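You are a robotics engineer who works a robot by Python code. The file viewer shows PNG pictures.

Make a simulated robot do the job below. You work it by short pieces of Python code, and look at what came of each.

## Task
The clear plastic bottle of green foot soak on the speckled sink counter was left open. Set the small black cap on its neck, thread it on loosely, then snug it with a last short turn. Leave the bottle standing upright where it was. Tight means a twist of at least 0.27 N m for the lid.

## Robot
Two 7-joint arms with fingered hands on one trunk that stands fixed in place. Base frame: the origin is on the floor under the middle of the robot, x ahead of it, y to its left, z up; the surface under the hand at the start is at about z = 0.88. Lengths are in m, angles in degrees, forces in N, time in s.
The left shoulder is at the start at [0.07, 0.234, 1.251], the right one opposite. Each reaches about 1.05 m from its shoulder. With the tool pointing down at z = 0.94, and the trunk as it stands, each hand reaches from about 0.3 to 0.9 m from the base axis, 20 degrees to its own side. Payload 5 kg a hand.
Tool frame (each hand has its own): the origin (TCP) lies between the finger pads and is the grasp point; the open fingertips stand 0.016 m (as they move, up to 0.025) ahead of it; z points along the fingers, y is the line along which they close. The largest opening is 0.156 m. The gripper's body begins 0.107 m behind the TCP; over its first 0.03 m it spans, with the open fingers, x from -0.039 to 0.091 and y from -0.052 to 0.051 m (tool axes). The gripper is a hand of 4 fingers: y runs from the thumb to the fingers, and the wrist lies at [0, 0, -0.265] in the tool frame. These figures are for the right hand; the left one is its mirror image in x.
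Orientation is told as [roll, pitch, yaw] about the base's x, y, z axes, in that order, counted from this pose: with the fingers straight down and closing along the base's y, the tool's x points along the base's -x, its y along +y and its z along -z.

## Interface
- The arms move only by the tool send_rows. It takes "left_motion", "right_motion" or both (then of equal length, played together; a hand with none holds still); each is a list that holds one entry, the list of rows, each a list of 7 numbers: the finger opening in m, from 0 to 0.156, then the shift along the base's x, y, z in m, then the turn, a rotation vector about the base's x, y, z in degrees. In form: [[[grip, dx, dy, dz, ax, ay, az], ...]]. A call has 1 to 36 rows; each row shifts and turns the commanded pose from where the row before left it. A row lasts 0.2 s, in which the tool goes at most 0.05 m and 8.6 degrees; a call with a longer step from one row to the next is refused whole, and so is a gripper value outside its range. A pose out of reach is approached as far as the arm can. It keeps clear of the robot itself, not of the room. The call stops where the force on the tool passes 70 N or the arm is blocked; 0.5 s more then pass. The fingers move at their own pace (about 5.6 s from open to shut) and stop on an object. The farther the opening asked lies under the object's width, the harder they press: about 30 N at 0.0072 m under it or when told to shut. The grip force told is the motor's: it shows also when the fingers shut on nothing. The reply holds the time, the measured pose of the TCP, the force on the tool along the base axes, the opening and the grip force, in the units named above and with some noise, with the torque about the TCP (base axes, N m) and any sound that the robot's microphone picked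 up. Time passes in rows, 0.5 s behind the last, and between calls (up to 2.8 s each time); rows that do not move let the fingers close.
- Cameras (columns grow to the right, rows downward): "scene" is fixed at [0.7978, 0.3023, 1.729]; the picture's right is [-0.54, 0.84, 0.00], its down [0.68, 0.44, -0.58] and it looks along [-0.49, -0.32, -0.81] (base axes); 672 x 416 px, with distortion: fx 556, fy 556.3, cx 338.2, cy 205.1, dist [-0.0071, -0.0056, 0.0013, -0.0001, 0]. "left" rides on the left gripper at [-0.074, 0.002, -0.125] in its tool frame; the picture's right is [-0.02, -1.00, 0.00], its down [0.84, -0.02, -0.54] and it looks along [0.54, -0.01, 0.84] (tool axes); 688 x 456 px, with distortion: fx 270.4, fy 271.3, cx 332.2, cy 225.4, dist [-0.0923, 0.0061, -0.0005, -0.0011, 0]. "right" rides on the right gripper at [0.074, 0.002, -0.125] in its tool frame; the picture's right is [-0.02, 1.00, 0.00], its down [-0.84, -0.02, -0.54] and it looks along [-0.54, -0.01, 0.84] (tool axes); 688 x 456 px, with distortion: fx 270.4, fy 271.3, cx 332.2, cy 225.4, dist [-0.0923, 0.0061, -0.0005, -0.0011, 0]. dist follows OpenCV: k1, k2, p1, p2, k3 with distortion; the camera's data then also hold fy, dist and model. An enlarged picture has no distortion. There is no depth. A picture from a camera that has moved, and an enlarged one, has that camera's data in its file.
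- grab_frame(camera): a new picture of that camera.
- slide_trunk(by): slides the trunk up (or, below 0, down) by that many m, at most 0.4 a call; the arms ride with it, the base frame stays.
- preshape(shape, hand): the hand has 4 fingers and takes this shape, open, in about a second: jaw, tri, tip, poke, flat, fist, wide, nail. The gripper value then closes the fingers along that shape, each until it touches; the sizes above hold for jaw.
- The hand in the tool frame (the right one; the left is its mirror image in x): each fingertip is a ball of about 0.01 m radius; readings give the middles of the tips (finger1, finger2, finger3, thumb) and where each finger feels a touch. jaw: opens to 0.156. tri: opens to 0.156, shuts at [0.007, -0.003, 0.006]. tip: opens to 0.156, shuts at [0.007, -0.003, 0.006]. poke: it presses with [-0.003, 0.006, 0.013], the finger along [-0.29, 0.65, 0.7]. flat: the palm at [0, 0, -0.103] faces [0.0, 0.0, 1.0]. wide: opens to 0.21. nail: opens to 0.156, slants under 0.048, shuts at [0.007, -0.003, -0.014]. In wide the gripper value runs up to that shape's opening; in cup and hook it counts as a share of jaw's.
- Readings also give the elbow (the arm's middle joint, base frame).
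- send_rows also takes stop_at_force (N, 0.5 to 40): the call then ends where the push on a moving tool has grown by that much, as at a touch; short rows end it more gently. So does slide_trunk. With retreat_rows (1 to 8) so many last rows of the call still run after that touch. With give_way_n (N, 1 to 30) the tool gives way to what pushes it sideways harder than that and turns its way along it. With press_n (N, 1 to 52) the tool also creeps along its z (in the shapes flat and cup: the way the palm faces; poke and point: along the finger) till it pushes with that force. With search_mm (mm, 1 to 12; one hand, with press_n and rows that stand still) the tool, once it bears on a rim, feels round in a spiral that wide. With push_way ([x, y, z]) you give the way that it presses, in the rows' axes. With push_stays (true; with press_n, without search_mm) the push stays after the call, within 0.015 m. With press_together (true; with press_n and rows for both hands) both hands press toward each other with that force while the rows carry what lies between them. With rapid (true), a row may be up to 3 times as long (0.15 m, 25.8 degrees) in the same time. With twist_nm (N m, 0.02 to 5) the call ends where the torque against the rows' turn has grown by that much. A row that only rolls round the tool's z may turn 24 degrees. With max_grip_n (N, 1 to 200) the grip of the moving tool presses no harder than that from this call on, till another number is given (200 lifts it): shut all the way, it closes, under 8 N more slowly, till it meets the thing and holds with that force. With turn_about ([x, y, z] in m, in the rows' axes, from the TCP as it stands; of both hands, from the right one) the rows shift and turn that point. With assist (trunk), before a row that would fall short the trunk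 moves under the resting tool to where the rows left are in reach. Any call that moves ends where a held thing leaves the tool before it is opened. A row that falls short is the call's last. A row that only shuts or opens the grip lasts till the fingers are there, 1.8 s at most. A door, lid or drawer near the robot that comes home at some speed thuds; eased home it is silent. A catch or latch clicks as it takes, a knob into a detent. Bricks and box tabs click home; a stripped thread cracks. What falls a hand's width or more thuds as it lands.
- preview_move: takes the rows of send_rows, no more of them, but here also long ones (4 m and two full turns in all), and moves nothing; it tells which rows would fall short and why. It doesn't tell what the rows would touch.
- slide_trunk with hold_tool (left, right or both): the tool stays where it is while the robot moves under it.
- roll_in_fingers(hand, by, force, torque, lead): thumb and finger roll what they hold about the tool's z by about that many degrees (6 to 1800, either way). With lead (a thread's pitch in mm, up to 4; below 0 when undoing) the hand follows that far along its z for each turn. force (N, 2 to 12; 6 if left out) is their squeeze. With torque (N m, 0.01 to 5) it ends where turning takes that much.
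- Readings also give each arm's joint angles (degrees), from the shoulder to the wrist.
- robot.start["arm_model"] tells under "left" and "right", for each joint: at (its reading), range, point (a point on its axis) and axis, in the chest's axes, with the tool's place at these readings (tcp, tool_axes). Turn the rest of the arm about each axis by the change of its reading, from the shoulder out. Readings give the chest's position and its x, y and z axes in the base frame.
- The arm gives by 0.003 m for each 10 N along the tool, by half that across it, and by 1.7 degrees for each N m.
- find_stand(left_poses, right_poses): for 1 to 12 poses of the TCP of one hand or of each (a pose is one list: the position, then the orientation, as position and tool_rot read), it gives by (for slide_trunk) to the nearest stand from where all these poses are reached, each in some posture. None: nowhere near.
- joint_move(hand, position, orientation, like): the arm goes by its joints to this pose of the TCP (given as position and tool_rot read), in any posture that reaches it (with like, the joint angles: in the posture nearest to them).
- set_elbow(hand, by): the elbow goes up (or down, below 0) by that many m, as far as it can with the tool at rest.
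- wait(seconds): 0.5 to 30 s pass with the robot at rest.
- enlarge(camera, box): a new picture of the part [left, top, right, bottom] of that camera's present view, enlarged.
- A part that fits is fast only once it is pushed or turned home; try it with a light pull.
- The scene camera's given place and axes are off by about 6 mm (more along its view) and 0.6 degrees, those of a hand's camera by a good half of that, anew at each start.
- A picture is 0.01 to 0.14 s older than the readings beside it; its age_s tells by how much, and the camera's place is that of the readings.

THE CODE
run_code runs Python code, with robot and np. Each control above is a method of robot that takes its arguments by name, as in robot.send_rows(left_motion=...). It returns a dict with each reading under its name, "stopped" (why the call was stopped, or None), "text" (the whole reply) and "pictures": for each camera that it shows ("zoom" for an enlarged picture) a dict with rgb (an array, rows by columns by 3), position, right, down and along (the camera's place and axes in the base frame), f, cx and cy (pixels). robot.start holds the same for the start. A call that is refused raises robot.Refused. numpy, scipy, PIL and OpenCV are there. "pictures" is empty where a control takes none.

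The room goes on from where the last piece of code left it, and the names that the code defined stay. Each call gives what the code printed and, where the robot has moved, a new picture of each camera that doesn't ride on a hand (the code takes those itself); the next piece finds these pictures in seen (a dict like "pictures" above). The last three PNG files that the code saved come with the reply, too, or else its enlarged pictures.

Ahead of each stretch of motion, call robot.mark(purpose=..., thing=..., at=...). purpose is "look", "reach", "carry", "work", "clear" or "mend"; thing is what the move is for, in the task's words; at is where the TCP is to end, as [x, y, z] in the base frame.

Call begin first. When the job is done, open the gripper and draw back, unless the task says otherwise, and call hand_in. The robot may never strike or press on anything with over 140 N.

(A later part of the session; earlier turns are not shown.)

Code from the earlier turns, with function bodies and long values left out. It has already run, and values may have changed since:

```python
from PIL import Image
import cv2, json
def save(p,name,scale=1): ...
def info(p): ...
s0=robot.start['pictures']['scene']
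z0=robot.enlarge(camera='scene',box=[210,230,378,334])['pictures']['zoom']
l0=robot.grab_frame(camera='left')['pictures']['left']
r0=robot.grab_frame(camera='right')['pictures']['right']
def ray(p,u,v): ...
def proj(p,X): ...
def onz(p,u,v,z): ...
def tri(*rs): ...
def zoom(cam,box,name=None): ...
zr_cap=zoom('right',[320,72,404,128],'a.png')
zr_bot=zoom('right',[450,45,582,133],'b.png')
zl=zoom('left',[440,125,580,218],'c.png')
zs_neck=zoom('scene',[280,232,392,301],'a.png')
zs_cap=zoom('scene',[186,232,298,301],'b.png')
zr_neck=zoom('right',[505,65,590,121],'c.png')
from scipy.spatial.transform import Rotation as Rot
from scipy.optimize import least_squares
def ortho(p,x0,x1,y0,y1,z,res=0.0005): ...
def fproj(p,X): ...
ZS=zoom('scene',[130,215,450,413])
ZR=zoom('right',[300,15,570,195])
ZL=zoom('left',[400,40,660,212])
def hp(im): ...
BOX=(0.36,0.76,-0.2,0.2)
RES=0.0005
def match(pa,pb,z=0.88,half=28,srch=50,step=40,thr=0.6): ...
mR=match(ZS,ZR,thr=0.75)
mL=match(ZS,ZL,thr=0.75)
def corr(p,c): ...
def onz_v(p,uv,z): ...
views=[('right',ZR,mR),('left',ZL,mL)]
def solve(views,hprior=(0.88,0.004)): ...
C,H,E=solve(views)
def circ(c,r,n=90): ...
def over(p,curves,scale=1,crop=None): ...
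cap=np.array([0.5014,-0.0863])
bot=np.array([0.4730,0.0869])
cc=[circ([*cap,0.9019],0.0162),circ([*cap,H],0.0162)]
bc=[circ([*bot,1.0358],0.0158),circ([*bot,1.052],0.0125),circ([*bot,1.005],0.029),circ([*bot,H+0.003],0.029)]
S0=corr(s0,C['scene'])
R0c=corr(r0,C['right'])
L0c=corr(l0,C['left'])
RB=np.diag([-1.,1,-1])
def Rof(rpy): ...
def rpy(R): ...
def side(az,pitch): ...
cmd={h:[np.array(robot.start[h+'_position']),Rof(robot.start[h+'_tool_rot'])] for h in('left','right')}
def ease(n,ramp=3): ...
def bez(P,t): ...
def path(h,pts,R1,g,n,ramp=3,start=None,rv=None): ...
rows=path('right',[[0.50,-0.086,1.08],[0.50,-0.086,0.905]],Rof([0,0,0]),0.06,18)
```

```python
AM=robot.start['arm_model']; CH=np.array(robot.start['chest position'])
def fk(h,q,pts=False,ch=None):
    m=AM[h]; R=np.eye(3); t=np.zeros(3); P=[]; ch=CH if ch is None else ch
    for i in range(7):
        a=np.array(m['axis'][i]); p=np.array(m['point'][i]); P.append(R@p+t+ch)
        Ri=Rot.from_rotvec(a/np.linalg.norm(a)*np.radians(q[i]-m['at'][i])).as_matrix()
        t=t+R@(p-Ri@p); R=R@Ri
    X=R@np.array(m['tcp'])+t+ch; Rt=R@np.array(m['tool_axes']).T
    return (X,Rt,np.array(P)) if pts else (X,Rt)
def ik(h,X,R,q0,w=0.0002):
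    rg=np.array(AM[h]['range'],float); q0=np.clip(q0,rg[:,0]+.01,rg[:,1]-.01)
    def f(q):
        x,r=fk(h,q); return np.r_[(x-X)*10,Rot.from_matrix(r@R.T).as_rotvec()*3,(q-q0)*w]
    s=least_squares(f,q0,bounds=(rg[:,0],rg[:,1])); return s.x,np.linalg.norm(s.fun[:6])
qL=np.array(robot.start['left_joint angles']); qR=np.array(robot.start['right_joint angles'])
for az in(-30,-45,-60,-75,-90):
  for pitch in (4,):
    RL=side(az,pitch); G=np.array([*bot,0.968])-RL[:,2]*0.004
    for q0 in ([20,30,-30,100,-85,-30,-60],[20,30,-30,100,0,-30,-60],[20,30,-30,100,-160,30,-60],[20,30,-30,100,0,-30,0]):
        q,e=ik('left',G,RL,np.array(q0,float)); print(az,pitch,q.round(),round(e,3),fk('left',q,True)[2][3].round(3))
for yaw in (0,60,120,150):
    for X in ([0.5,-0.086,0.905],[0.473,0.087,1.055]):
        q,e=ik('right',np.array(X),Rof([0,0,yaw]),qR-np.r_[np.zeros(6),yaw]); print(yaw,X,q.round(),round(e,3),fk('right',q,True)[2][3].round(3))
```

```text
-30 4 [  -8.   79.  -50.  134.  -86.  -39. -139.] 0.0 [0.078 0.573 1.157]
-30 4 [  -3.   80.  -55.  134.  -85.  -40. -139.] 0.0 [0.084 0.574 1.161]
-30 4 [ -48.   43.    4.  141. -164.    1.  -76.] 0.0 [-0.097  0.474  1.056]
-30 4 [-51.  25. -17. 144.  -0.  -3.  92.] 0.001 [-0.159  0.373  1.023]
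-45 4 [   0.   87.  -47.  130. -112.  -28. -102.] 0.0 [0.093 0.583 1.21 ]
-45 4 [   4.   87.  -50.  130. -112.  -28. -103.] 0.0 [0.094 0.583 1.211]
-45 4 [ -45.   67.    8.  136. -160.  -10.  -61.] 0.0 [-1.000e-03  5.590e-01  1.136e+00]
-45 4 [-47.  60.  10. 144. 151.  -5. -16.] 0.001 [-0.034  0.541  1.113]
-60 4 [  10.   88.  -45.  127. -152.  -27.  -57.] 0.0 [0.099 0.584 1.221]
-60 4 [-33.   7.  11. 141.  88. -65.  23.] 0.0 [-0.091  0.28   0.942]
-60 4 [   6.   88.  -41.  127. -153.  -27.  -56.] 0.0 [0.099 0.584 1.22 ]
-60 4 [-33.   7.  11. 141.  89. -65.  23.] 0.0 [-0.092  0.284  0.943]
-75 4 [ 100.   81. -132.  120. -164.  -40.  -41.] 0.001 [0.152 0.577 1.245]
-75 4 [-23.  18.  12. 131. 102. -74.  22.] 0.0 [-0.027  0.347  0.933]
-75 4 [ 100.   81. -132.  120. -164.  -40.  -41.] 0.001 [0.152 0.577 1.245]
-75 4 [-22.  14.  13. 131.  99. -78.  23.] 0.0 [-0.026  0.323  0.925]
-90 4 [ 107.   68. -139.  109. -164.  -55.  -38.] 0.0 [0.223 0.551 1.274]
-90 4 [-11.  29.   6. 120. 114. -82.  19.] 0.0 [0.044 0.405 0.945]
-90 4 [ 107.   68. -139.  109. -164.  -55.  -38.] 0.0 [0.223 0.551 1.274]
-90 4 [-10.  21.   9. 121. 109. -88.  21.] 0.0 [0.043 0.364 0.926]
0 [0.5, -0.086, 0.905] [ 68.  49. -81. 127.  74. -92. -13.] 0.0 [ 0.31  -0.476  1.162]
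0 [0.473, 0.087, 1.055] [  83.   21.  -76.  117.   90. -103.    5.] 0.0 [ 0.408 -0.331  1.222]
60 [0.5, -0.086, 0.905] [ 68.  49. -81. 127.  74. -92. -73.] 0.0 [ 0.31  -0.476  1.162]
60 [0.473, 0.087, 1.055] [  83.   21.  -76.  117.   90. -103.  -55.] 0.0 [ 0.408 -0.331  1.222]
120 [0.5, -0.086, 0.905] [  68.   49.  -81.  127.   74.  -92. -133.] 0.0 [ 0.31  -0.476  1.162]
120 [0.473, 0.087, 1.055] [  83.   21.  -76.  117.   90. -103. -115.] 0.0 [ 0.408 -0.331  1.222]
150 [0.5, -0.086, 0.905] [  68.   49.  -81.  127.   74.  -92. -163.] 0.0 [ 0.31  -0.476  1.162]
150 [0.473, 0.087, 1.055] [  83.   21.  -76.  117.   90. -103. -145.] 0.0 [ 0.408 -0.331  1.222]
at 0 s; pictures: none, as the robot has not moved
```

```python
def fpath(f,g,n,ramp=3):
    s=ease(n,ramp); G=np.broadcast_to(g,(n,)); out=[]
    for i in range(n):
        (a,Ra),(b,Rb)=f(s[i]),f(s[i+1])
        out.append([float(G[i]),*map(float,b-a),*map(float,Rot.from_matrix(Rb@Ra.T).as_rotvec(degrees=True))])
    return out
for az in(-35,-45,-55,-70,-90):
  for k in (0.7,1,2):
    pitch=4
    RL=side(az,pitch); G=np.array([*bot,0.968])-RL[:,2]*0.004; pre=G-RL[:,2]*0.075
    P=[cmd['left'][0],pre-RL[:,2]*0.08+[0,0,0.03],pre]
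    rows=fpath(lambda s:(bez(P,s),side(az*s**k,90+(pitch-90)*s)),0.11,20)
    rows+=path('left',[G],RL,0.09,5,start=(pre,RL))
    print(az,k,robot.preview_move(left_motion=[rows])['text'].split('\n')[0][:170])
RL=side(-80,4); G=np.array([*bot,0.968])-RL[:,2]*0.004; pre=G-RL[:,2]*0.075
q1,e=ik('left',pre,RL,np.array([-15,30,8,125,-72,70,-155.])); print(q1.round(),e)
for s in np.linspace(0,1,9):
    X,R,P=fk('left',qL+(q1-qL)*s,True); print(X.round(3),R[:,2].round(2),P[3].round(2),P[5].round(2))
```

```text
-35 0.7 left hand would fall short: row 8, 9, 10, 11, 12, 13, 14, 15, 16, 17, 18, 19 (row 8: joint 4 at its end (1 is at the shoulder); short by 0.011 m and 2.0 degrees; another 
-35 1 left hand would fall short: row 8, 9, 10, 11, 12, 13, 14, 15, 16, 17, 18, 19 (row 8: joint 4 at its end (1 is at the shoulder); short by 0.013 m and 3.0 degrees; another 
-35 2 left hand would fall short: row 8, 9, 10, 11, 12, 13, 14, 15, 16, 17, 18, 19 (row 8: joint 4 at its end (1 is at the shoulder); short by 0.017 m and 4.0 degrees; another 
-45 0.7 left hand would fall short: row 9, 10, 11, 12, 13, 14, 15, 16, 17 (row 9: joint 4 at its end (1 is at the shoulder); short by 0.02 m and 5.0 degrees; another posture of t
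-45 1 left hand would fall short: row 8, 9, 10, 11, 12, 13, 14, 15, 16, 17, 18 (row 8: joint 4 at its end (1 is at the shoulder); short by 0.004 m and 1.0 degrees; another post
-45 2 left hand would fall short: row 8, 9, 10, 11, 12, 13, 14, 15, 16, 17, 18, 19 (row 8: joint 4 at its end (1 is at the shoulder); short by 0.01 m and 2.0 degrees; another p
-55 0.7 left hand would fall short: row 10, 11, 12, 13 (row 10: joint 4 at its end (1 is at the shoulder); short by 0.016 m and 4.0 degrees; another posture of the arm reaches th
-55 1 left hand would fall short: row 9, 10, 11, 12, 13, 14, 15 (row 9: joint 4 at its end (1 is at the shoulder); short by 0.01 m and 3.0 degrees; another posture of the arm r
-55 2 left hand would fall short: row 9, 10, 11, 12, 13, 14, 15, 16, 17 (row 9: joint 4 at its end (1 is at the shoulder); short by 0.02 m and 5.0 degrees; another posture of t
-70 0.7 left hand would fall short: row 16, 17, 18, 19, 20, 23 (row 16: joint 3, 7 at its end (1 is at the shoulder); short by 0.008 m and 4.0 degrees; another posture of the arm
-70 1 left hand would fall short: row 16, 17, 18, 19, 20, 23 (row 16: joint 3, 7 at its end (1 is at the shoulder); short by 0.007 m and 3.0 degrees; another posture of the arm
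-70 2 left hand would fall short: row 9, 10, 11, 12, 13, 14, 15 (row 9: joint 4 at its end (1 is at the shoulder); short by 0.005 m and 1.0 degrees; another posture of the arm 
-90 0.7 left hand would fall short: row 15, 16, 17, 18, 19, 20, 21, 22, 23, 24, 25 (row 15: joint 3, 7 at its end (1 is at the shoulder); short by 0.013 m and 6.0 degrees; anothe
-90 1 left hand would fall short: row 15, 16, 17, 18, 19, 20 (row 15: joint 3, 7 at its end (1 is at the shoulder); short by 0.007 m and 4.0 degrees; another posture of the arm
-90 2 left hand would fall short: row 16, 17, 18, 19, 20, 21, 22, 23, 24, 25 (row 16: joint 3, 7 at its end (1 is at the shoulder); short by 0.009 m and 7.0 degrees; another po
[  -9.   -2.   28.  107.  -90.  108. -172.] 0.04509522991121761
[0.568 0.336 1.214] [-0.  0. -1.] [0.24 0.54 1.3 ] [0.57 0.34 1.48]
[0.572 0.244 1.185] [-0.03 -0.08 -1.  ] [0.29 0.51 1.26] [0.58 0.26 1.45]
[0.559 0.161 1.159] [-0.08 -0.22 -0.97] [0.32 0.48 1.2 ] [0.58 0.22 1.42]
[0.538 0.097 1.141] [-0.15 -0.4  -0.9 ] [0.33 0.44 1.14] [0.58 0.2  1.38]
[0.519 0.058 1.132] [-0.22 -0.59 -0.77] [0.31 0.4  1.06] [0.58 0.21 1.34]
[0.508 0.048 1.12 ] [-0.25 -0.77 -0.59] [0.27 0.36 1.  ] [0.57 0.25 1.28]
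[0.503 0.065 1.095] [-0.19 -0.91 -0.37] [0.21 0.32 0.94] [0.55 0.31 1.19]
[0.492 0.107 1.047] [-0.05 -0.98 -0.18] [0.13 0.28 0.91] [0.5  0.37 1.09]
[0.459 0.165 0.976] [ 0.17 -0.98 -0.07] [0.05 0.23 0.9 ] [0.41 0.42 1.  ]
at 0 s; pictures: scene
```

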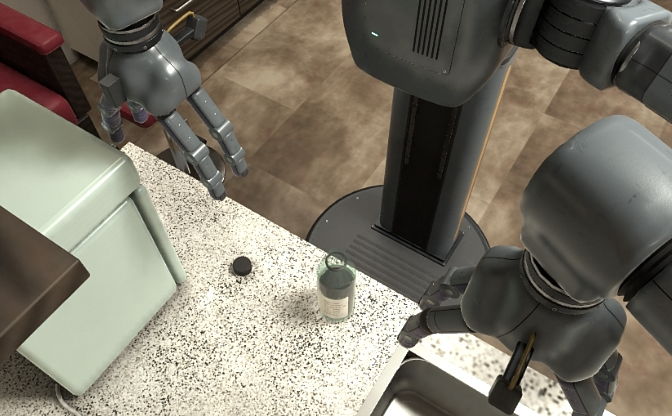

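```python
for az in(-45,-50,-55,-60):
  for k in (0.7,1,1.5):
    pitch=4
    RL=side(az,pitch); G=np.array([*bot,0.968])-RL[:,2]*0.004; pre=G-RL[:,2]*0.07
    P=[cmd['left'][0],[0.53,0.30,1.06],pre-RL[:,2]*0.035+[0,0,0.01],pre]
    rows=fpath(lambda s:(bez(P,s),side(az*s**k,90+(pitch-90)*s)),0.11,18)
    rows+=path('left',[G],RL,0.09,5,start=(pre,RL))
    rows+=path('left',[G-RL[:,2]*0.07,G-RL[:,2]*0.10+[0.02,0.05,0.02]],RL,0.09,8,start=(G,RL))
    print(az,k,robot.preview_move(left_motion=[rows])['text'].split('\n')[0][:170])
```

```text
-45 0.7 left hand would fall short: row 10, 11, 12, 13, 14, 15 (row 10: joint 4 at its end (1 is at the shoulder); short by 0.023 m and 6.0 degrees; another posture of the arm re
-45 1 left hand would fall short: row 9, 10, 11, 12, 13, 14, 15, 16 (row 9: joint 4 at its end (1 is at the shoulder); short by 0.011 m and 3.0 degrees; another posture of the 
-45 1.5 left hand would fall short: row 9, 10, 11, 12, 13, 14, 15, 16 (row 9: joint 4 at its end (1 is at the shoulder); short by 0.021 m and 5.0 degrees; another posture of the 
-50 0.7 left hand would fall short: row 11, 12, 17, 18, 21 (row 11: joint 4 at its end (1 is at the shoulder); short by 0.024 m and 6.0 degrees; another posture of the arm reache
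-50 1 left hand would fall short: row 10, 11, 12, 13, 14 (row 10: joint 4 at its end (1 is at the shoulder); short by 0.023 m and 6.0 degrees; another posture of the arm reache
-50 1.5 left hand would fall short: row 9, 10, 11, 12, 13, 14, 15, 16 (row 9: joint 4 at its end (1 is at the shoulder); short by 0.016 m and 4.0 degrees; another posture of the 
-55 0.7 left hand would fall short: row 15, 16, 17, 18, 21 (row 15: joint 3, 7 at its end (1 is at the shoulder); short by 0.012 m and 6.0 degrees; another posture of the arm rea
-55 1 left hand would fall short: row 10, 11, 12, 17, 18, 21 (row 10: joint 4 at its end (1 is at the shoulder); short by 0.01 m and 3.0 degrees; another posture of the arm rea
-55 1.5 left hand would fall short: row 9, 10, 11, 12, 13, 14 (row 9: joint 4 at its end (1 is at the shoulder); short by 0.01 m and 2.0 degrees; another posture of the arm reach
-60 0.7 left hand would fall short: row 14, 15, 16, 17, 18, 21 (row 14: joint 3, 7 at its end (1 is at the shoulder); short by 0.003 m and 1.0 degrees; another posture of the arm
-60 1 left hand would fall short: row 15, 16, 17, 18, 21 (row 15: joint 3, 7 at its end (1 is at the shoulder); short by 0.012 m and 6.0 degrees; another posture of the arm rea
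-60 1.5 left hand would fall short: row 10, 11, 12, 13 (row 10: joint 4 at its end (1 is at the shoulder); short by 0.023 m and 7.0 degrees; another posture of the arm reaches th
at 0 s; pictures: scene
```

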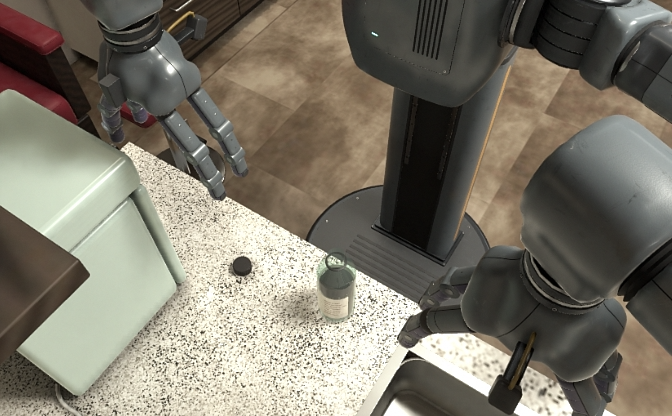

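```python
for dz in (0.08,0.14,0.2):
 for az in(-45,-60,-75):
    pitch=3; k=1; D=np.array([0,0,-dz])
    RL=side(az,pitch); G=np.array([*bot,0.968])-RL[:,2]*0.004; pre=G-RL[:,2]*0.07
    P=[cmd['left'][0],[0.50,0.30,1.06],pre-RL[:,2]*0.035+[0,0,0.01],pre]
    rows=[[0.156,0,0,-dz/5,0,0,0]]*5
    rows=rows+fpath(lambda s:(bez(P,s),side(az*s**k,90+(pitch-90)*s)),0.11,18)
    rows+=path('left',[G],RL,0.09,5,start=(pre,RL))
    rows+=path('left',[G-RL[:,2]*0.07,G-RL[:,2]*0.12+[0.0,0.02,0.02]],RL,0.09,8,start=(G,RL))
    print(dz,az,k,robot.preview_move(left_motion=[rows])['text'].split('\n')[0][:170])
```

```text
0.08 -45 1 left hand would fall short: row 14, 15, 16, 17, 18 (row 14: joint 4 at its end (1 is at the shoulder); short by 0.015 m and 4.0 degrees; another posture of the arm reache
0.08 -60 1 left hand would fall short: row 18, 19, 20, 21, 22, 30 (row 18: joint 3, 7 at its end (1 is at the shoulder); short by 0.012 m and 5.0 degrees; another posture of the arm
0.08 -75 1 left hand would fall short: row 18, 19, 20, 21, 22, 23 (row 18: joint 3, 7 at its end (1 is at the shoulder); short by 0.014 m and 7.0 degrees; another posture of the arm
0.14 -45 1 left hand would fall short: row 18, 19, 20, 21, 22, 24, 25, 26, 27, 28 (row 18: joint 3, 5 at its end (1 is at the shoulder); short by 0.014 m and 5.0 degrees; another po
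0.14 -60 1 every row is in reach
0.14 -75 1 left hand would fall short: row 17, 18, 19, 20, 21, 22 (row 17: joint 3, 7 at its end (1 is at the shoulder); short by 0.014 m and 6.0 degrees; another posture of the arm
0.2 -45 1 left hand would fall short: row 16, 17, 18, 19, 20, 21, 22, 24, 25, 26, 27, 28 (row 16: joint 3, 5 at its end (1 is at the shoulder); short by 0.015 m and 4.0 degrees; an
0.2 -60 1 every row is in reach
0.2 -75 1 left hand would fall short: row 19, 20, 21, 22, 23, 24, 25, 26, 27, 28 (row 19: joint 1 at its end (1 is at the shoulder); short by 0.011 m and 6.0 degrees; another postu
at 0 s; pictures: scene
```

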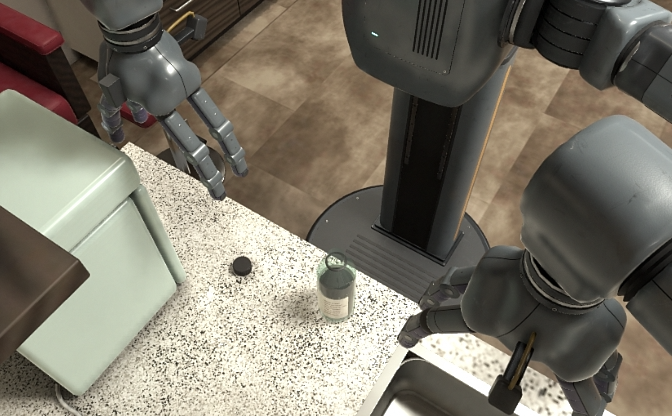

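```python
def ik_el(h,X,R,q0,ez,ch=None):
    def f(q):
        x,r,P=fk(h,q,True,ch); return np.r_[(x-X)*10,Rot.from_matrix(r@R.T).as_rotvec()*3,(P[3][2]-P[1][2]-ez)*3]
    s=least_squares(f,np.array(q0,float)); return s.x,np.linalg.norm(s.fun)
wrap=lambda a:(a+180)%360-180
for az in(-55,-70,-90):
  for back in (0.07,0):
    RL=side(az,4); X=np.array([*bot,0.968])-RL[:,2]*(0.004+back); q=[-23,40,12,131,102,-60,22]
    for ez in(-0.3,-0.22,-0.14,-0.06,0.0):
        q,e=ik_el('left',X,RL,q,ez); print(az,back,ez,wrap(q).round(),'flip',wrap(np.array([q[4]+180,-q[5],q[6]+180])).round(),round(e,3))
```

```text
-55 0.07 -0.3 [-33. -19.  25. 146.  84. -88.  19.] flip [ -96.   88. -161.] 0.001
-55 0.07 -0.22 [   8.  -55.   55.  144.   54. -126.    6.] flip [-126.  126. -174.] 0.0
-55 0.07 -0.14 [  49.  -58.   90.  141.   30. -139.  -11.] flip [-150.  139.  169.] 0.0
-55 0.07 -0.06 [  80.  -49.  117.  137.   -1. -142.  -37.] flip [179. 142. 143.] 0.0
-55 0.07 0.0 [  94.  -38.  131.  133.  -25. -139.  -57.] flip [155. 139. 123.] 0.0
-55 0 -0.3 [-37.   5.  10. 144.  85. -60.  23.] flip [ -95.   60. -157.] 0.0
-55 0 -0.22 [-42.  40.   9. 143. 106. -30.  19.] flip [ -74.   30. -161.] 0.0
-55 0 -0.14 [-44.  61.  11. 140. 142. -17.  -4.] flip [-38.  17. 176.] 0.0
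-55 0 -0.06 [ -38.   81.    3.  130. -155.  -21.  -57.] flip [ 25.  21. 123.] 0.0
-55 0 0.0 [ -60.   97.   18.  126. -126.  -32.  -81.] flip [54. 32. 99.] 0.0
-70 0.07 -0.3 [-31.  18.  23. 134. 108. -75.  20.] flip [ -72.   75. -160.] 0.0
-70 0.07 -0.22 [-39.  41.  22. 133. 126. -57.  10.] flip [ -54.   57. -170.] 0.0
-70 0.07 -0.14 [-47.  58.  25. 131. 146. -47.  -3.] flip [-34.  47. 177.] 0.0
-70 0.07 -0.06 [-61.  75.  34. 127. 170. -42. -21.] flip [-10.  42. 159.] 0.0
-70 0.07 0.0 [-122.   85.   90.  124. -170.  -43.  -38.] flip [ 10.  43. 142.] 0.0
-70 0 -0.3 [-28.  23.  11. 135. 103. -64.  21.] flip [ -77.   64. -159.] 0.0
-70 0 -0.22 [-30.  47.   8. 133. 123. -45.  13.] flip [ -57.   45. -167.] 0.0
-70 0 -0.14 [-29.  66.   4. 131. 147. -35.  -4.] flip [-33.  35. 176.] 0.0
-70 0 -0.06 [ -9.  83. -20. 126. 179. -32. -29.] flip [ -1.  32. 151.] 0.0
-70 0 0.0 [ 110.   81. -144.  122. -156.  -36.  -49.] flip [ 24.  36. 131.] 0.0
-90 0.07 -0.3 [-12.  30.  14. 116. 119. -89.  18.] flip [ -61.   89. -162.] 0.0
-90 0.07 -0.22 [-14.  51.   6. 115. 135. -75.   8.] flip [ -45.   75. -172.] 0.0
-90 0.07 -0.14 [ -9.  68.  -6. 113. 151. -67.  -4.] flip [-29.  67. 176.] 0.0
-90 0.07 -0.06 [ 26.  81. -48. 110. 169. -63. -18.] flip [-11.  63. 162.] 0.0
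-90 0.07 0.0 [ 103.   79. -131.  107. -176.  -62.  -30.] flip [  4.  62. 150.] 0.0
-90 0 -0.3 [-11.  31.   5. 120. 116. -80.  18.] flip [ -64.   80. -162.] 0.0
-90 0 -0.22 [ -8.  52.  -5. 119. 133. -65.   8.] flip [ -47.   65. -172.] 0.0
-90 0 -0.14 [  4.  68. -23. 116. 151. -57.  -4.] flip [-29.  57. 176.] 0.0
-90 0 -0.06 [ 53.  77. -77. 113. 172. -53. -20.] flip [ -8.  53. 160.] 0.0
-90 0 0.0 [  99.   72. -128.  110. -171.  -54.  -33.] flip [  9.  54. 147.] 0.0
at 0 s; pictures: none, as the robot has not moved
```

```python
import time
def lpath(az,pitch,k,kp,c1,back=0.07,n=18,g=0.11):
    RL=side(az,pitch); G=np.array([*bot,0.966])-RL[:,2]*0.004; pre=G-RL[:,2]*back
    P=[cmd['left'][0],c1,pre-RL[:,2]*0.03+[0,0,0.01],pre]
    return fpath(lambda s:(bez(P,s),side(az*s**k,90+(pitch-90)*(1-(1-s)**kp))),g,n),RL,G,pre
rng=np.random.default_rng(0); t0=time.time(); good=[]; cnt=0
while time.time()-t0<45:
    az=rng.uniform(-85,-45); pitch=rng.uniform(2,9); k=rng.uniform(0.7,1.8); kp=rng.uniform(1,2)
    c1=[rng.uniform(0.45,0.58),rng.uniform(0.24,0.36),rng.uniform(1.0,1.2)]
    rows,RL,G,pre=lpath(az,pitch,k,kp,c1,n=20)
    rows+=path('left',[G],RL,0.09,5,start=(pre,RL))
    rows+=path('left',[G-RL[:,2]*0.07,G-RL[:,2]*0.11+[0.0,0.02,0.02]],RL,0.09,7,start=(G,RL))
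    t=robot.preview_move(left_motion=[rows])['text'].split('\n')[0]; cnt+=1
    if t.startswith('every'): good.append((az,pitch,k,kp,c1)); print(np.round([az,pitch,k,kp,*c1],2))
print(cnt)
```

```text
112
at 0 s; pictures: scene
```

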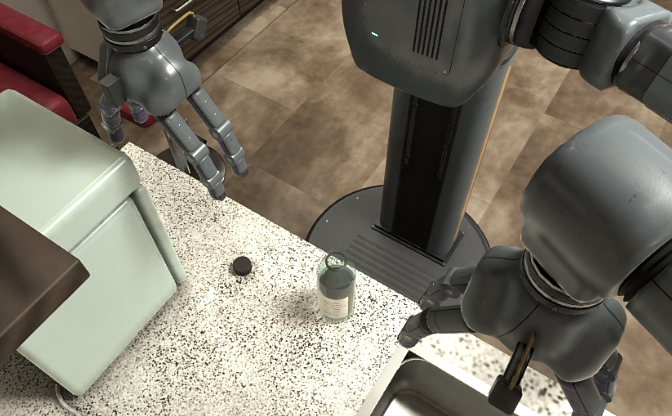

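```python
for az,back,ez in((-75,0.09,-0.25),(-90,0.09,-0.22),(-80,0.09,-0.15)):
    RL=side(az,4); X=np.array([*bot,0.975])-RL[:,2]*(0.004+back)
    q,e=ik_el('left',X,RL,[-23,40,12,131,102,-60,22],ez); print(az,q.round())
    for s in np.linspace(0,1,11):
        X,R,P=fk('left',qL+(q-qL)*s,True); print('  ',X.round(3),R[:,2].round(2),P[3].round(2),P[5].round(2))
print(robot.find_stand(left_poses=[[*(np.array([*bot,0.968])),*rpy(side(-70,4))]],right_poses=[[0.5,-0.086,0.905,0,0,0]])['text'])
```

```text
-75 [-32.  36.  24. 129. 124. -70.  14.]
   [0.568 0.336 1.214] [-0.  0. -1.] [0.24 0.54 1.3 ] [0.57 0.34 1.48]
   [0.564 0.178 1.223] [-0.02 -0.49 -0.87] [0.26 0.53 1.26] [0.57 0.31 1.45]
   [0.543 0.069 1.297] [-0.11 -0.87 -0.48] [0.27 0.52 1.22] [0.57 0.3  1.42]
   [0.553 0.044 1.399] [-0.09 -0.99  0.05] [0.27 0.51 1.17] [0.58 0.31 1.38]
   [0.615 0.096 1.462] [ 0.12 -0.87  0.48] [0.26 0.5  1.12] [0.58 0.33 1.33]
   [0.704 0.181 1.438] [ 0.46 -0.63  0.62] [0.23 0.49 1.08] [0.58 0.35 1.27]
   [0.771 0.249 1.326] [ 0.76 -0.46  0.46] [0.19 0.49 1.04] [0.57 0.37 1.2 ]
   [0.775 0.271 1.173] [ 0.88 -0.46  0.14] [0.14 0.48 1.01] [0.54 0.39 1.13]
   [0.707 0.247 1.042] [ 0.78 -0.61 -0.12] [0.08 0.47 0.99] [0.5  0.41 1.07]
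   [0.588 0.206 0.976] [ 0.55 -0.82 -0.19] [0.01 0.46 0.99] [0.44 0.42 1.03]
   [0.449 0.177 0.982] [ 0.26 -0.96 -0.07] [-0.05  0.45  1.  ] [0.38 0.43 1.  ]
-90 [-15.  51.   9. 114. 136. -78.   9.]
   [0.568 0.336 1.214] [-0.  0. -1.] [0.24 0.54 1.3 ] [0.57 0.34 1.48]
   [0.573 0.193 1.232] [ 0.01 -0.51 -0.86] [0.25 0.53 1.27] [0.57 0.33 1.46]
   [0.572 0.1   1.315] [-0.02 -0.89 -0.45] [0.26 0.53 1.23] [0.58 0.34 1.44]
   [0.604 0.091 1.417] [ 0.05 -1.    0.06] [0.26 0.53 1.2 ] [0.59 0.35 1.4 ]
   [0.68  0.154 1.47 ] [ 0.29 -0.85  0.45] [0.25 0.52 1.16] [0.6  0.38 1.35]
   [0.772 0.245 1.429] [ 0.62 -0.59  0.52] [0.23 0.52 1.12] [0.61 0.4  1.29]
   [0.833 0.309 1.299] [ 0.86 -0.43  0.29] [0.2  0.52 1.09] [0.61 0.42 1.22]
   [0.825 0.316 1.134] [ 0.89 -0.45 -0.07] [0.17 0.52 1.07] [0.59 0.44 1.15]
   [0.743 0.271 1.004] [ 0.69 -0.65 -0.32] [0.13 0.51 1.05] [0.56 0.44 1.09]
   [0.614 0.212 0.953] [ 0.35 -0.88 -0.31] [0.09 0.51 1.04] [0.52 0.44 1.04]
   [0.473 0.181 0.982] [-0.   -1.   -0.07] [0.05 0.51 1.03] [0.47 0.44 1.  ]
-80 [-35.  61.  19. 122. 147. -61.  -1.]
   [0.568 0.336 1.214] [-0.  0. -1.] [0.24 0.54 1.3 ] [0.57 0.34 1.48]
   [0.56  0.199 1.223] [-0.04 -0.51 -0.86] [0.25 0.54 1.26] [0.57 0.33 1.45]
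   [0.55  0.114 1.298] [-0.1  -0.89 -0.45] [0.25 0.54 1.22] [0.58 0.35 1.42]
   [0.576 0.11  1.392] [-0.03 -1.    0.07] [0.24 0.54 1.19] [0.58 0.37 1.37]
   [0.647 0.174 1.441] [ 0.22 -0.86  0.46] [0.22 0.54 1.15] [0.59 0.4  1.32]
   [0.734 0.264 1.401] [ 0.56 -0.62  0.55] [0.19 0.54 1.12] [0.59 0.43 1.25]
   [0.791 0.329 1.279] [ 0.83 -0.44  0.35] [0.16 0.54 1.1 ] [0.57 0.45 1.19]
   [0.784 0.34  1.123] [ 0.9  -0.44  0.01] [0.12 0.54 1.09] [0.55 0.46 1.12]
   [0.707 0.297 0.997] [ 0.76 -0.6  -0.25] [0.08 0.54 1.08] [0.51 0.46 1.06]
   [0.586 0.231 0.947] [ 0.48 -0.83 -0.29] [0.04 0.54 1.09] [0.46 0.45 1.02]
   [0.457 0.179 0.982] [ 0.17 -0.98 -0.07] [0.   0.55 1.1 ] [0.41 0.44 1.  ]
by: 0.0
at 0 s; pictures: scene
```

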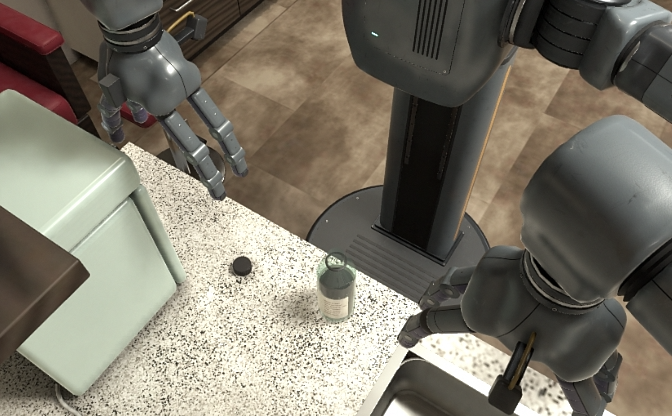

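```python
for az,back,ez,pitch in((-75,0.10,-0.30,4),(-80,0.10,-0.30,8),(-90,0.10,-0.30,4),(-70,0.10,-0.29,6)):
    RL=side(az,pitch); X=np.array([*bot,0.970])-RL[:,2]*(0.004+back)
    q,e=ik_el('left',X,RL,[-20,30,15,125,-65,80,-160],ez); print(az,q.round())
    for s in np.linspace(0,1,11):
        X,R,P=fk('left',qL+(q-qL)*s,True)
        pts=np.array([X+R@np.array([a,b*(0.088 if c>-0.05 else 0.06),c]) for a in(-0.022,0.022) for b in(-1,1) for c in (0.006,-0.04,-0.09)])
        dd=np.hypot(np.maximum(0,np.linalg.norm(pts[:,:2]-bot,axis=1)-0.029),np.maximum(0,pts[:,2]-1.052))
        print('  ',X.round(3),R[:,2].round(2),P[3].round(2),P[5].round(2),dd.min().round(3))
```

```text
-75 [ -26.   24.   18.  111.  -66.   82. -179.]
   [0.568 0.336 1.214] [-0.  0. -1.] [0.24 0.54 1.3 ] [0.57 0.34 1.48] 0.215
   [0.57  0.269 1.172] [-0.04 -0.11 -0.99] [0.27 0.53 1.26] [0.58 0.3  1.43] 0.152
   [0.56  0.206 1.134] [-0.1  -0.24 -0.97] [0.28 0.51 1.22] [0.59 0.27 1.39] 0.103
   [0.542 0.151 1.104] [-0.17 -0.39 -0.91] [0.29 0.5  1.17] [0.59 0.25 1.34] 0.076
   [0.521 0.107 1.084] [-0.24 -0.54 -0.81] [0.28 0.48 1.11] [0.58 0.25 1.3 ] 0.059
   [0.502 0.078 1.071] [-0.27 -0.69 -0.67] [0.25 0.47 1.06] [0.57 0.26 1.25] 0.051
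   [0.489 0.066 1.063] [-0.27 -0.82 -0.51] [0.22 0.45 1.02] [0.56 0.28 1.2 ] 0.051
   [0.48  0.071 1.052] [-0.21 -0.91 -0.35] [0.16 0.43 0.98] [0.54 0.31 1.14] 0.054
   [0.474 0.094 1.035] [-0.09 -0.98 -0.2 ] [0.1  0.42 0.95] [0.5  0.35 1.09] 0.054
   [0.465 0.134 1.01 ] [ 0.07 -0.99 -0.1 ] [0.03 0.4  0.94] [0.45 0.4  1.04] 0.064
   [0.446 0.187 0.977] [ 0.26 -0.96 -0.07] [-0.04  0.38  0.95] [0.38 0.44 1.  ] 0.101
-80 [ -20.   27.   16.  109.  -68.   86. -175.]
   [0.568 0.336 1.214] [-0.  0. -1.] [0.24 0.54 1.3 ] [0.57 0.34 1.48] 0.215
   [0.57  0.275 1.176] [-0.04 -0.1  -0.99] [0.27 0.53 1.26] [0.58 0.3  1.44] 0.157
   [0.562 0.218 1.141] [-0.09 -0.22 -0.97] [0.28 0.51 1.22] [0.59 0.28 1.4 ] 0.112
   [0.547 0.167 1.112] [-0.16 -0.36 -0.92] [0.29 0.5  1.18] [0.59 0.26 1.36] 0.083
   [0.529 0.127 1.091] [-0.21 -0.51 -0.83] [0.28 0.49 1.13] [0.59 0.26 1.31] 0.065
   [0.512 0.1   1.076] [-0.25 -0.65 -0.72] [0.26 0.48 1.08] [0.58 0.27 1.27] 0.051
   [0.499 0.087 1.065] [-0.26 -0.77 -0.58] [0.23 0.46 1.03] [0.57 0.29 1.22] 0.045
   [0.489 0.09  1.053] [-0.21 -0.88 -0.43] [0.18 0.45 0.99] [0.55 0.32 1.17] 0.046
   [0.482 0.109 1.037] [-0.12 -0.95 -0.29] [0.12 0.43 0.97] [0.51 0.36 1.11] 0.051
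   [0.472 0.142 1.014] [ 0.01 -0.98 -0.19] [0.06 0.42 0.95] [0.47 0.4  1.06] 0.067
   [0.455 0.188 0.984] [ 0.17 -0.98 -0.14] [-0.01  0.4   0.95] [0.41 0.45 1.02] 0.1
-90 [ -10.   31.    8.   97.  -62.   93. -180.]
   [0.568 0.336 1.214] [-0.  0. -1.] [0.24 0.54 1.3 ] [0.57 0.34 1.48] 0.215
   [0.57  0.284 1.18 ] [-0.05 -0.1  -0.99] [0.26 0.53 1.27] [0.58 0.31 1.44] 0.166
   [0.565 0.235 1.148] [-0.11 -0.22 -0.97] [0.28 0.52 1.23] [0.6  0.29 1.4 ] 0.128
   [0.555 0.192 1.121] [-0.18 -0.35 -0.92] [0.29 0.51 1.19] [0.6  0.28 1.36] 0.1
   [0.541 0.157 1.098] [-0.25 -0.48 -0.84] [0.28 0.49 1.14] [0.61 0.29 1.32] 0.079
   [0.528 0.132 1.08 ] [-0.3  -0.61 -0.73] [0.27 0.48 1.1 ] [0.61 0.29 1.27] 0.061
   [0.516 0.118 1.064] [-0.32 -0.74 -0.6 ] [0.24 0.47 1.06] [0.6  0.31 1.22] 0.047
   [0.506 0.117 1.049] [-0.31 -0.84 -0.45] [0.21 0.46 1.02] [0.59 0.34 1.17] 0.046
   [0.498 0.129 1.03 ] [-0.25 -0.92 -0.3 ] [0.16 0.44 0.99] [0.56 0.37 1.11] 0.047
   [0.488 0.154 1.006] [-0.14 -0.98 -0.17] [0.11 0.43 0.96] [0.53 0.41 1.05] 0.069
   [0.473 0.191 0.977] [ 0.   -1.   -0.07] [0.05 0.42 0.95] [0.47 0.45 1.  ] 0.101
-70 [ -31.   22.   20.  117.  -68.   77. -177.]
   [0.568 0.336 1.214] [-0.  0. -1.] [0.24 0.54 1.3 ] [0.57 0.34 1.48] 0.215
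   [0.57  0.265 1.168] [-0.04 -0.11 -0.99] [0.27 0.52 1.26] [0.58 0.29 1.43] 0.146
   [0.558 0.197 1.128] [-0.1  -0.24 -0.97] [0.29 0.51 1.21] [0.58 0.26 1.38] 0.095
   [0.537 0.138 1.097] [-0.17 -0.4  -0.9 ] [0.29 0.5  1.16] [0.58 0.24 1.34] 0.068
   [0.513 0.092 1.078] [-0.22 -0.56 -0.8 ] [0.28 0.48 1.11] [0.57 0.24 1.29] 0.054
   [0.492 0.062 1.068] [-0.26 -0.71 -0.66] [0.25 0.46 1.05] [0.56 0.25 1.24] 0.057
   [0.478 0.05  1.062] [-0.24 -0.84 -0.49] [0.2  0.45 1.01] [0.54 0.27 1.19] 0.057
   [0.47  0.057 1.053] [-0.16 -0.93 -0.33] [0.15 0.43 0.97] [0.51 0.3  1.14] 0.054
   [0.465 0.084 1.038] [-0.03 -0.98 -0.19] [0.08 0.41 0.95] [0.47 0.34 1.09] 0.046
   [0.457 0.127 1.013] [ 0.15 -0.98 -0.11] [0.   0.4  0.95] [0.42 0.39 1.04] 0.056
   [0.438 0.184 0.981] [ 0.34 -0.93 -0.1 ] [-0.07  0.38  0.96] [0.35 0.43 1.01] 0.101
at 0 s; pictures: none, as the robot has not moved
```

```python
def sideD(az,pitch): return side(az,pitch)@np.diag([-1.,-1,1])
for az in(-65,-75,-85,-95):
    RL=sideD(az,13); G=np.array([*bot,0.972])-RL[:,2]*0.004; pre=G-RL[:,2]*0.07
    rows=path('left',[[0.51,0.28,1.10],pre-RL[:,2]*0.05,pre],RL,0.11,20)
    rows+=path('left',[G],RL,0.09,5,start=(pre,RL))
    rows+=path('left',[G-RL[:,2]*0.07,G-RL[:,2]*0.13+[0.0,0.0,0.03]],RL,0.09,7,start=(G,RL))
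    print(az,robot.preview_move(left_motion=[rows])['text'].split('\n')[0][:170], ik('left',G,RL,np.array([50,70,-70,110,-20,60,0.]))[0].round())
zh=corr(zoom('scene',[70,0,270,124]),C['scene']); zh2=corr(zoom('scene',[420,260,672,416]),C['scene'])
def tl(h,P): return cmd[h][0]+np.array(P)@cmd[h][1].T
ln=lambda x:np.stack([np.full(30,x),np.zeros(30),np.linspace(-0.107,-0.22,30)],1)
Image.fromarray(np.vstack([over(zh,[tl('right',ln(x)) for x in(0.074,0.091,0.11)],2)[:820],over(zh2,[tl('left',ln(-x)) for x in(0.074,0.091,0.11)],2)[:820]])).save('a2.png')
for uv in ((401,175),(392,166),(425,5),(160,165)): print(onz(L0c,*uv,H).round(3))
```

```text
-65 every row is in reach [ 41.  92. -88. 138.  27.  19. -67.]
-75 every row is in reach [ 35.  87. -78. 127.  -0.  31. -41.]
-85 every row is in reach [ 36.  82. -74. 118. -14.  43. -29.]
-95 every row is in reach [ 40.  75. -73. 109. -22.  56. -23.]
[0.458 0.203 0.887]
[0.474 0.222 0.887]
[0.712 0.205 0.887]
[0.471 0.639 0.887]
at 0 s; pictures: scene, a2.png
```

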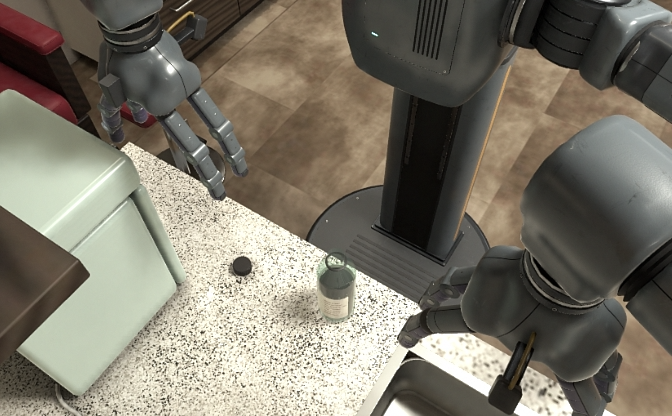

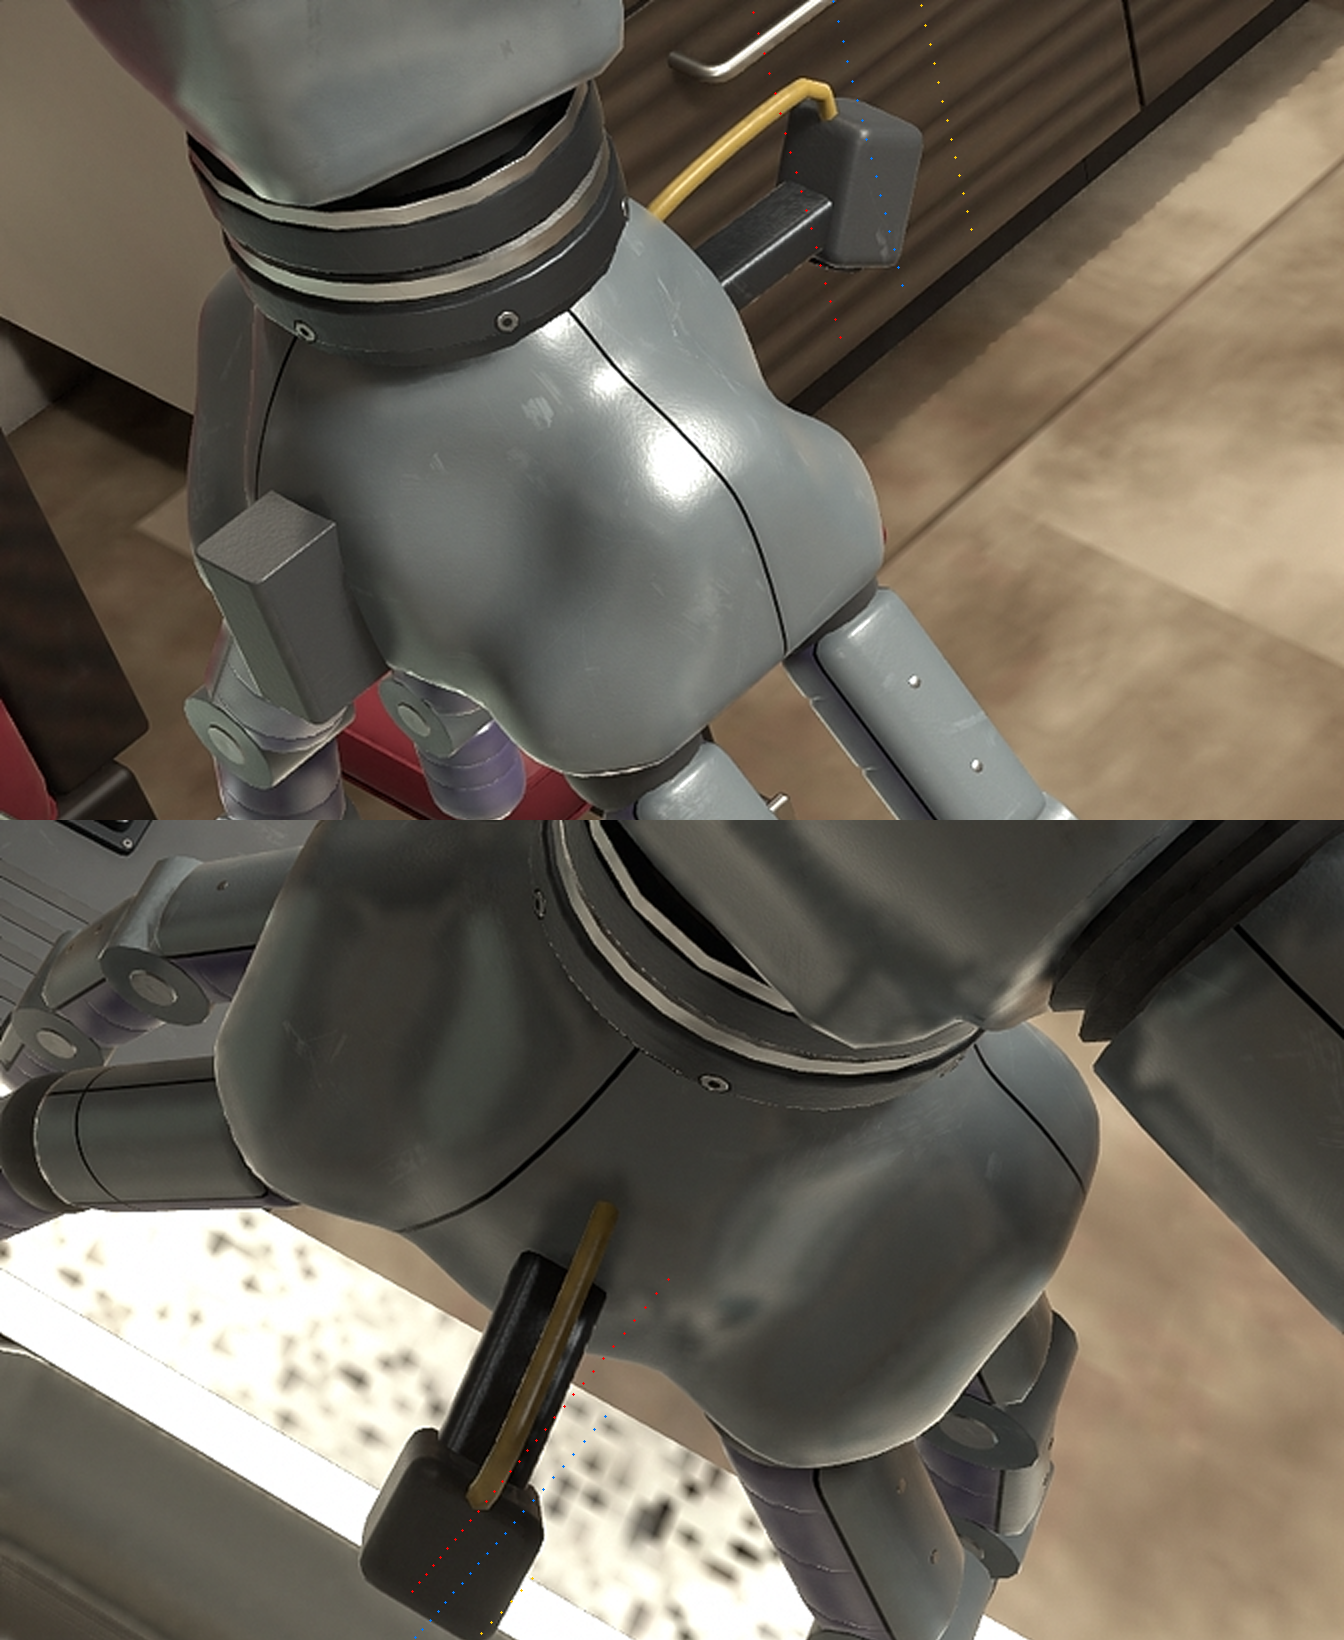

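```python
def sim(h,rows,start=None):
    p,R=start or cmd[h]; out=[]
    for r in rows:
        p=p+np.array(r[1:4]); R=Rot.from_rotvec(r[4:],degrees=True).as_matrix()@R; out.append((p,R))
    return out
def handpts(h,op):
    sx=1 if h=='right' else -1; w=op/2+0.02
    P=[[a,b*ww,c] for a in(-0.036,0.036) for b in(-1,1) for ww,c in((w,0.016),(max(w,0.07),-0.04),(0.058,-0.107),(0.05,-0.165),(0.04,-0.3))]
    P+=[[sx*a,b,c] for a,c in((0.085,-0.118),(0.097,-0.14)) for b in(-0.015,0.015)]
    return np.array(P)
def show(r,hs=('left','right')):
    print('t',r['time'],'stopped:',r['stopped'])
    for l in r['text'].split('\n'):
        if (l.startswith('left_') and 'left' not in hs) or (l.startswith('right_') and 'right' not in hs) or l.startswith(('time','chest axes','trunk travel')): continue
        print('  ',l)
RL=sideD(-85,12); GL=np.array([*bot,0.971])-RL[:,2]*0.005; preL=GL-RL[:,2]*0.075
N=20
rowsL=path('left',[[0.50,0.28,1.10],preL-RL[:,2]*0.05,preL],RL,0.095,N)
o,d=ray(L0c,215,35); sp=np.array([o+d*(z-o[2])/d[2] for z in np.linspace(0.95,1.2,20)])
print([ (round(float(np.linalg.norm((p+handpts('left',max(0.095,0.156-0.0056*i))@R.T)[:,None]-sp,axis=2).min()),3), round(float((p+handpts('left',0.1)@R.T)[:,2].min()),3)) for i,(p,R) in enumerate(sim('left',rowsL))])
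RR=Rof([0,0,45]); preR=np.array([*cap,0.955])-RR@np.array([0.01,0,0])
P=[cmd['right'][0],[0.49,-0.07,1.13],preR+[0,0,0.08],preR]
rowsR=fpath(lambda s:(bez(P,s),Rof([0.1*(1-s),0,45*s**1.5])),0.055,N)
def dapp(Q): return np.linalg.norm(np.maximum(0,np.stack([0.572-Q[:,0],Q[:,1]+0.138,Q[:,2]-1.2],1)),axis=1).min()
print([round(float(dapp(p+handpts('right',max(0.055,0.156-0.0056*i))@R.T)),3) for i,(p,R) in enumerate(sim('right',rowsR))])
print(np.linalg.norm(np.array(rowsL)[:,4:],axis=1).max())
print(robot.preview_move(left_motion=[rowsL],right_motion=[rowsR])['text'])
robot.mark(purpose='reach',thing='small black cap',at=[float(cap[0]),float(cap[1]),0.905])
r=robot.preshape(shape='tip',hand='right'); show(r,('right',))
```

```text
[(0.068, 1.189), (0.073, 1.172), (0.085, 1.148), (0.061, 1.124), (0.043, 1.102), (0.028, 1.08), (0.033, 1.06), (0.044, 1.041), (0.057, 1.023), (0.071, 1.007), (0.079, 0.993), (0.082, 0.98), (0.09, 0.97), (0.1, 0.961), (0.113, 0.954), (0.127, 0.95), (0.144, 0.947), (0.162, 0.933), (0.173, 0.925), (0.178, 0.922)]
[0.02, 0.021, 0.023, 0.024, 0.024, 0.023, 0.021, 0.019, 0.017, 0.015, 0.013, 0.011, 0.011, 0.014, 0.018, 0.022, 0.026, 0.03, 0.033, 0.035]
6.487579187426686
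every row is in reach
left fingertips at the last pose, as now bent (base frame): [[0.378, 0.155, 0.966], [0.379, 0.146, 1.009], [0.554, 0.161, 1.008], [0.554, 0.17, 0.965]]
right fingertips at the last pose, as now bent (base frame): [[0.431, -0.034, 0.949], [0.462, -0.003, 0.949], [0.585, -0.126, 0.95], [0.554, -0.157, 0.95]]
t 0.9 stopped: None
   right_position: [0.5178, -0.1318, 1.185]
   right_tool_rot: [0.1, 0.0, 0.0]
   right_contact_force: [0.2, -0.3, 0.2]
   right_torque: [0.02, -0.01, -0.03]
   right_opening: 0.1559
   right_finger_force: 0.0
   right_shape: tip
   right_fingertips: [[0.022, 0.0872, 0.0066], [-0.0222, 0.0861, 0.0059], [-0.0215, -0.0869, 0.0055], [0.0225, -0.0869, 0.0058]]
   right_joint angles: [88.8, 47.9, -60.1, 120.4, 104.9, -115.2, -14.4]
   right_elbow: [0.326, -0.4741, 1.2623]
   chest position: [0.0005, -0.0001, 1.2523]
at 1 s; pictures: scene
```

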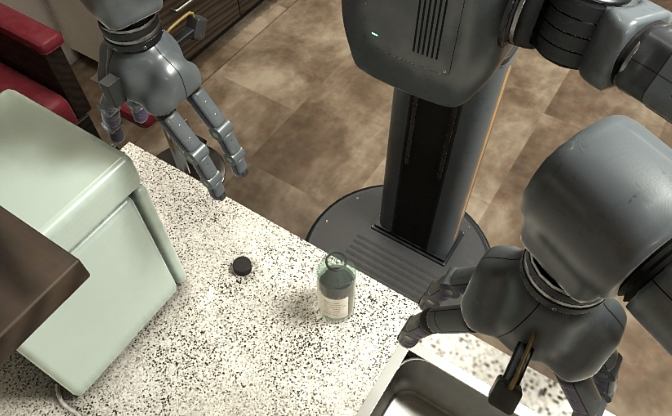

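```python
def dbot(Q): return np.hypot(np.maximum(0,np.linalg.norm(Q[:,:2]-bot,axis=1)-0.029),np.maximum(0,Q[:,2]-1.052)).min()
rowsL=path('left',[[0.46,0.27,1.13],preL-RL[:,2]*0.04,preL],RL,0.095,N)
QL=[p+handpts('left',max(0.095,0.156-0.0056*i))@R.T for i,(p,R) in enumerate(sim('left',rowsL))]
print([round(float(np.linalg.norm(Q[:,None]-sp,axis=2).min()),3) for Q in QL]); print([round(float(dbot(Q)),3) for Q in QL])
RR=Rof([0,0,100]); preR=np.array([*cap,0.950])-RR@np.array([0.01,0,0])
rowsR=path('right',[[0.45,-0.07,1.14],[0.485,-0.068,1.02],preR],RR,0.05,N)
QR=[p+handpts('right',max(0.05,0.156-0.0056*i))@R.T for i,(p,R) in enumerate(sim('right',rowsR))]
print([round(float(dapp(Q)),3) for Q in QR]); print([round(float(dbot(Q)),3) for Q in QR])
print(robot.preview_move(left_motion=[rowsL],right_motion=[rowsR])['text'])
```

```text
[0.069, 0.078, 0.095, 0.077, 0.063, 0.05, 0.05, 0.057, 0.07, 0.084, 0.088, 0.086, 0.094, 0.103, 0.114, 0.128, 0.144, 0.162, 0.173, 0.178]
[0.192, 0.183, 0.169, 0.155, 0.141, 0.128, 0.114, 0.101, 0.088, 0.076, 0.065, 0.057, 0.05, 0.047, 0.048, 0.05, 0.052, 0.055, 0.057, 0.058]
[0.019, 0.02, 0.02, 0.02, 0.019, 0.019, 0.018, 0.023, 0.033, 0.044, 0.054, 0.048, 0.039, 0.032, 0.027, 0.026, 0.028, 0.032, 0.036, 0.037]
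[0.145, 0.141, 0.129, 0.114, 0.1, 0.088, 0.078, 0.071, 0.066, 0.066, 0.069, 0.074, 0.079, 0.083, 0.088, 0.094, 0.099, 0.104, 0.108, 0.107]
every row is in reach
left fingertips at the last pose, as now bent (base frame): [[0.378, 0.155, 0.966], [0.379, 0.146, 1.009], [0.555, 0.161, 1.008], [0.554, 0.17, 0.965]]
right fingertips at the last pose, as now bent (base frame): [[0.418, -0.114, 0.944], [0.41, -0.071, 0.944], [0.581, -0.04, 0.944], [0.589, -0.084, 0.944]]
at 1 s; pictures: scene
```

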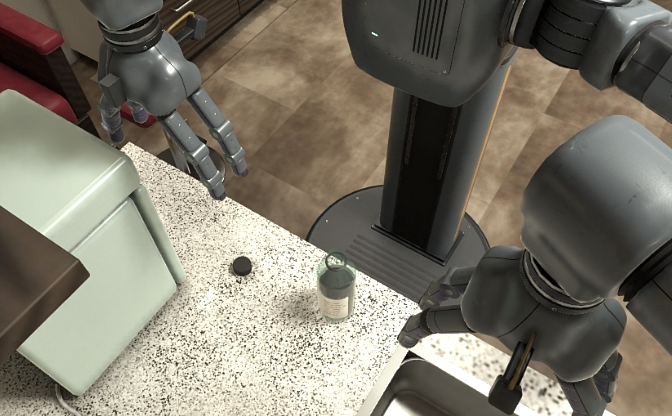

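```python
def send(left=None,right=None,**kw):
    a={}
    if left is not None: a['left_motion']=[left]
    if right is not None: a['right_motion']=[right]
    r=robot.send_rows(**a,**kw)
    for h,rows in(('left',left),('right',right)):
        if rows is None: continue
        if r['stopped'] or 'press_n' in kw or 'give_way_n' in kw or 'turn_about' in kw: cmd[h]=[np.array(r[h+'_position']),Rof(r[h+'_tool_rot'])]
        else: cmd[h]=list(sim(h,rows)[-1])
    return r
robot.mark(purpose='reach',thing='small black cap (right hand) and bottle of foot soak (left hand)',at=[float(v) for v in preR])
r=send(rowsL,rowsR); show(r); r_pre=r
l1=robot.grab_frame(camera='left')['pictures']['left']; save(l1,'l1.png')
r1=robot.grab_frame(camera='right')['pictures']['right']; save(r1,'r1.png')
```

```text
t 5.4 stopped: None
   left_position: [0.4651, 0.1633, 0.9884]
   left_tool_rot: [0.8, 78.1, 95.7]
   left_contact_force: [0.2, -0.9, 0.0]
   left_torque: [0.02, 0.0, 0.02]
   left_opening: 0.0946
   left_finger_force: 0.1
   left_shape: jaw
   left_fingertips: [[-0.0222, 0.0576, 0.0061], [0.0221, 0.0574, 0.0061], [0.0222, -0.0568, 0.006], [-0.0223, -0.0575, 0.0062]]
   left_joint angles: [56.7, 90.1, -94.9, 115.9, -8.0, 53.3, -33.4]
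   left_elbow: [0.0942, 0.5835, 1.2344]
   right_position: [0.4987, -0.0778, 0.9505]
   right_tool_rot: [0.0, -0.1, 100.4]
   right_contact_force: [-0.4, 0.2, -0.1]
   right_torque: [0.01, -0.02, 0.0]
   right_opening: 0.0506
   right_finger_force: 0.1
   right_shape: tip
   right_fingertips: [[0.022, 0.0336, 0.0064], [-0.0221, 0.0346, 0.0061], [-0.0219, -0.0341, 0.0059], [0.0216, -0.0336, 0.0061]]
   right_joint angles: [79.8, 48.5, -85.8, 128.3, 82.7, -91.4, -110.8]
   right_elbow: [0.3258, -0.4731, 1.2097]
   left joints allow a turn about the tool's z of: [130.0, -200.0]
   right joints allow a turn about the tool's z of: [280.0, -60.0]
   chest position: [0.0003, -0.0003, 1.2524]
at 5 s; pictures: scene, l1.png, r1.png
```

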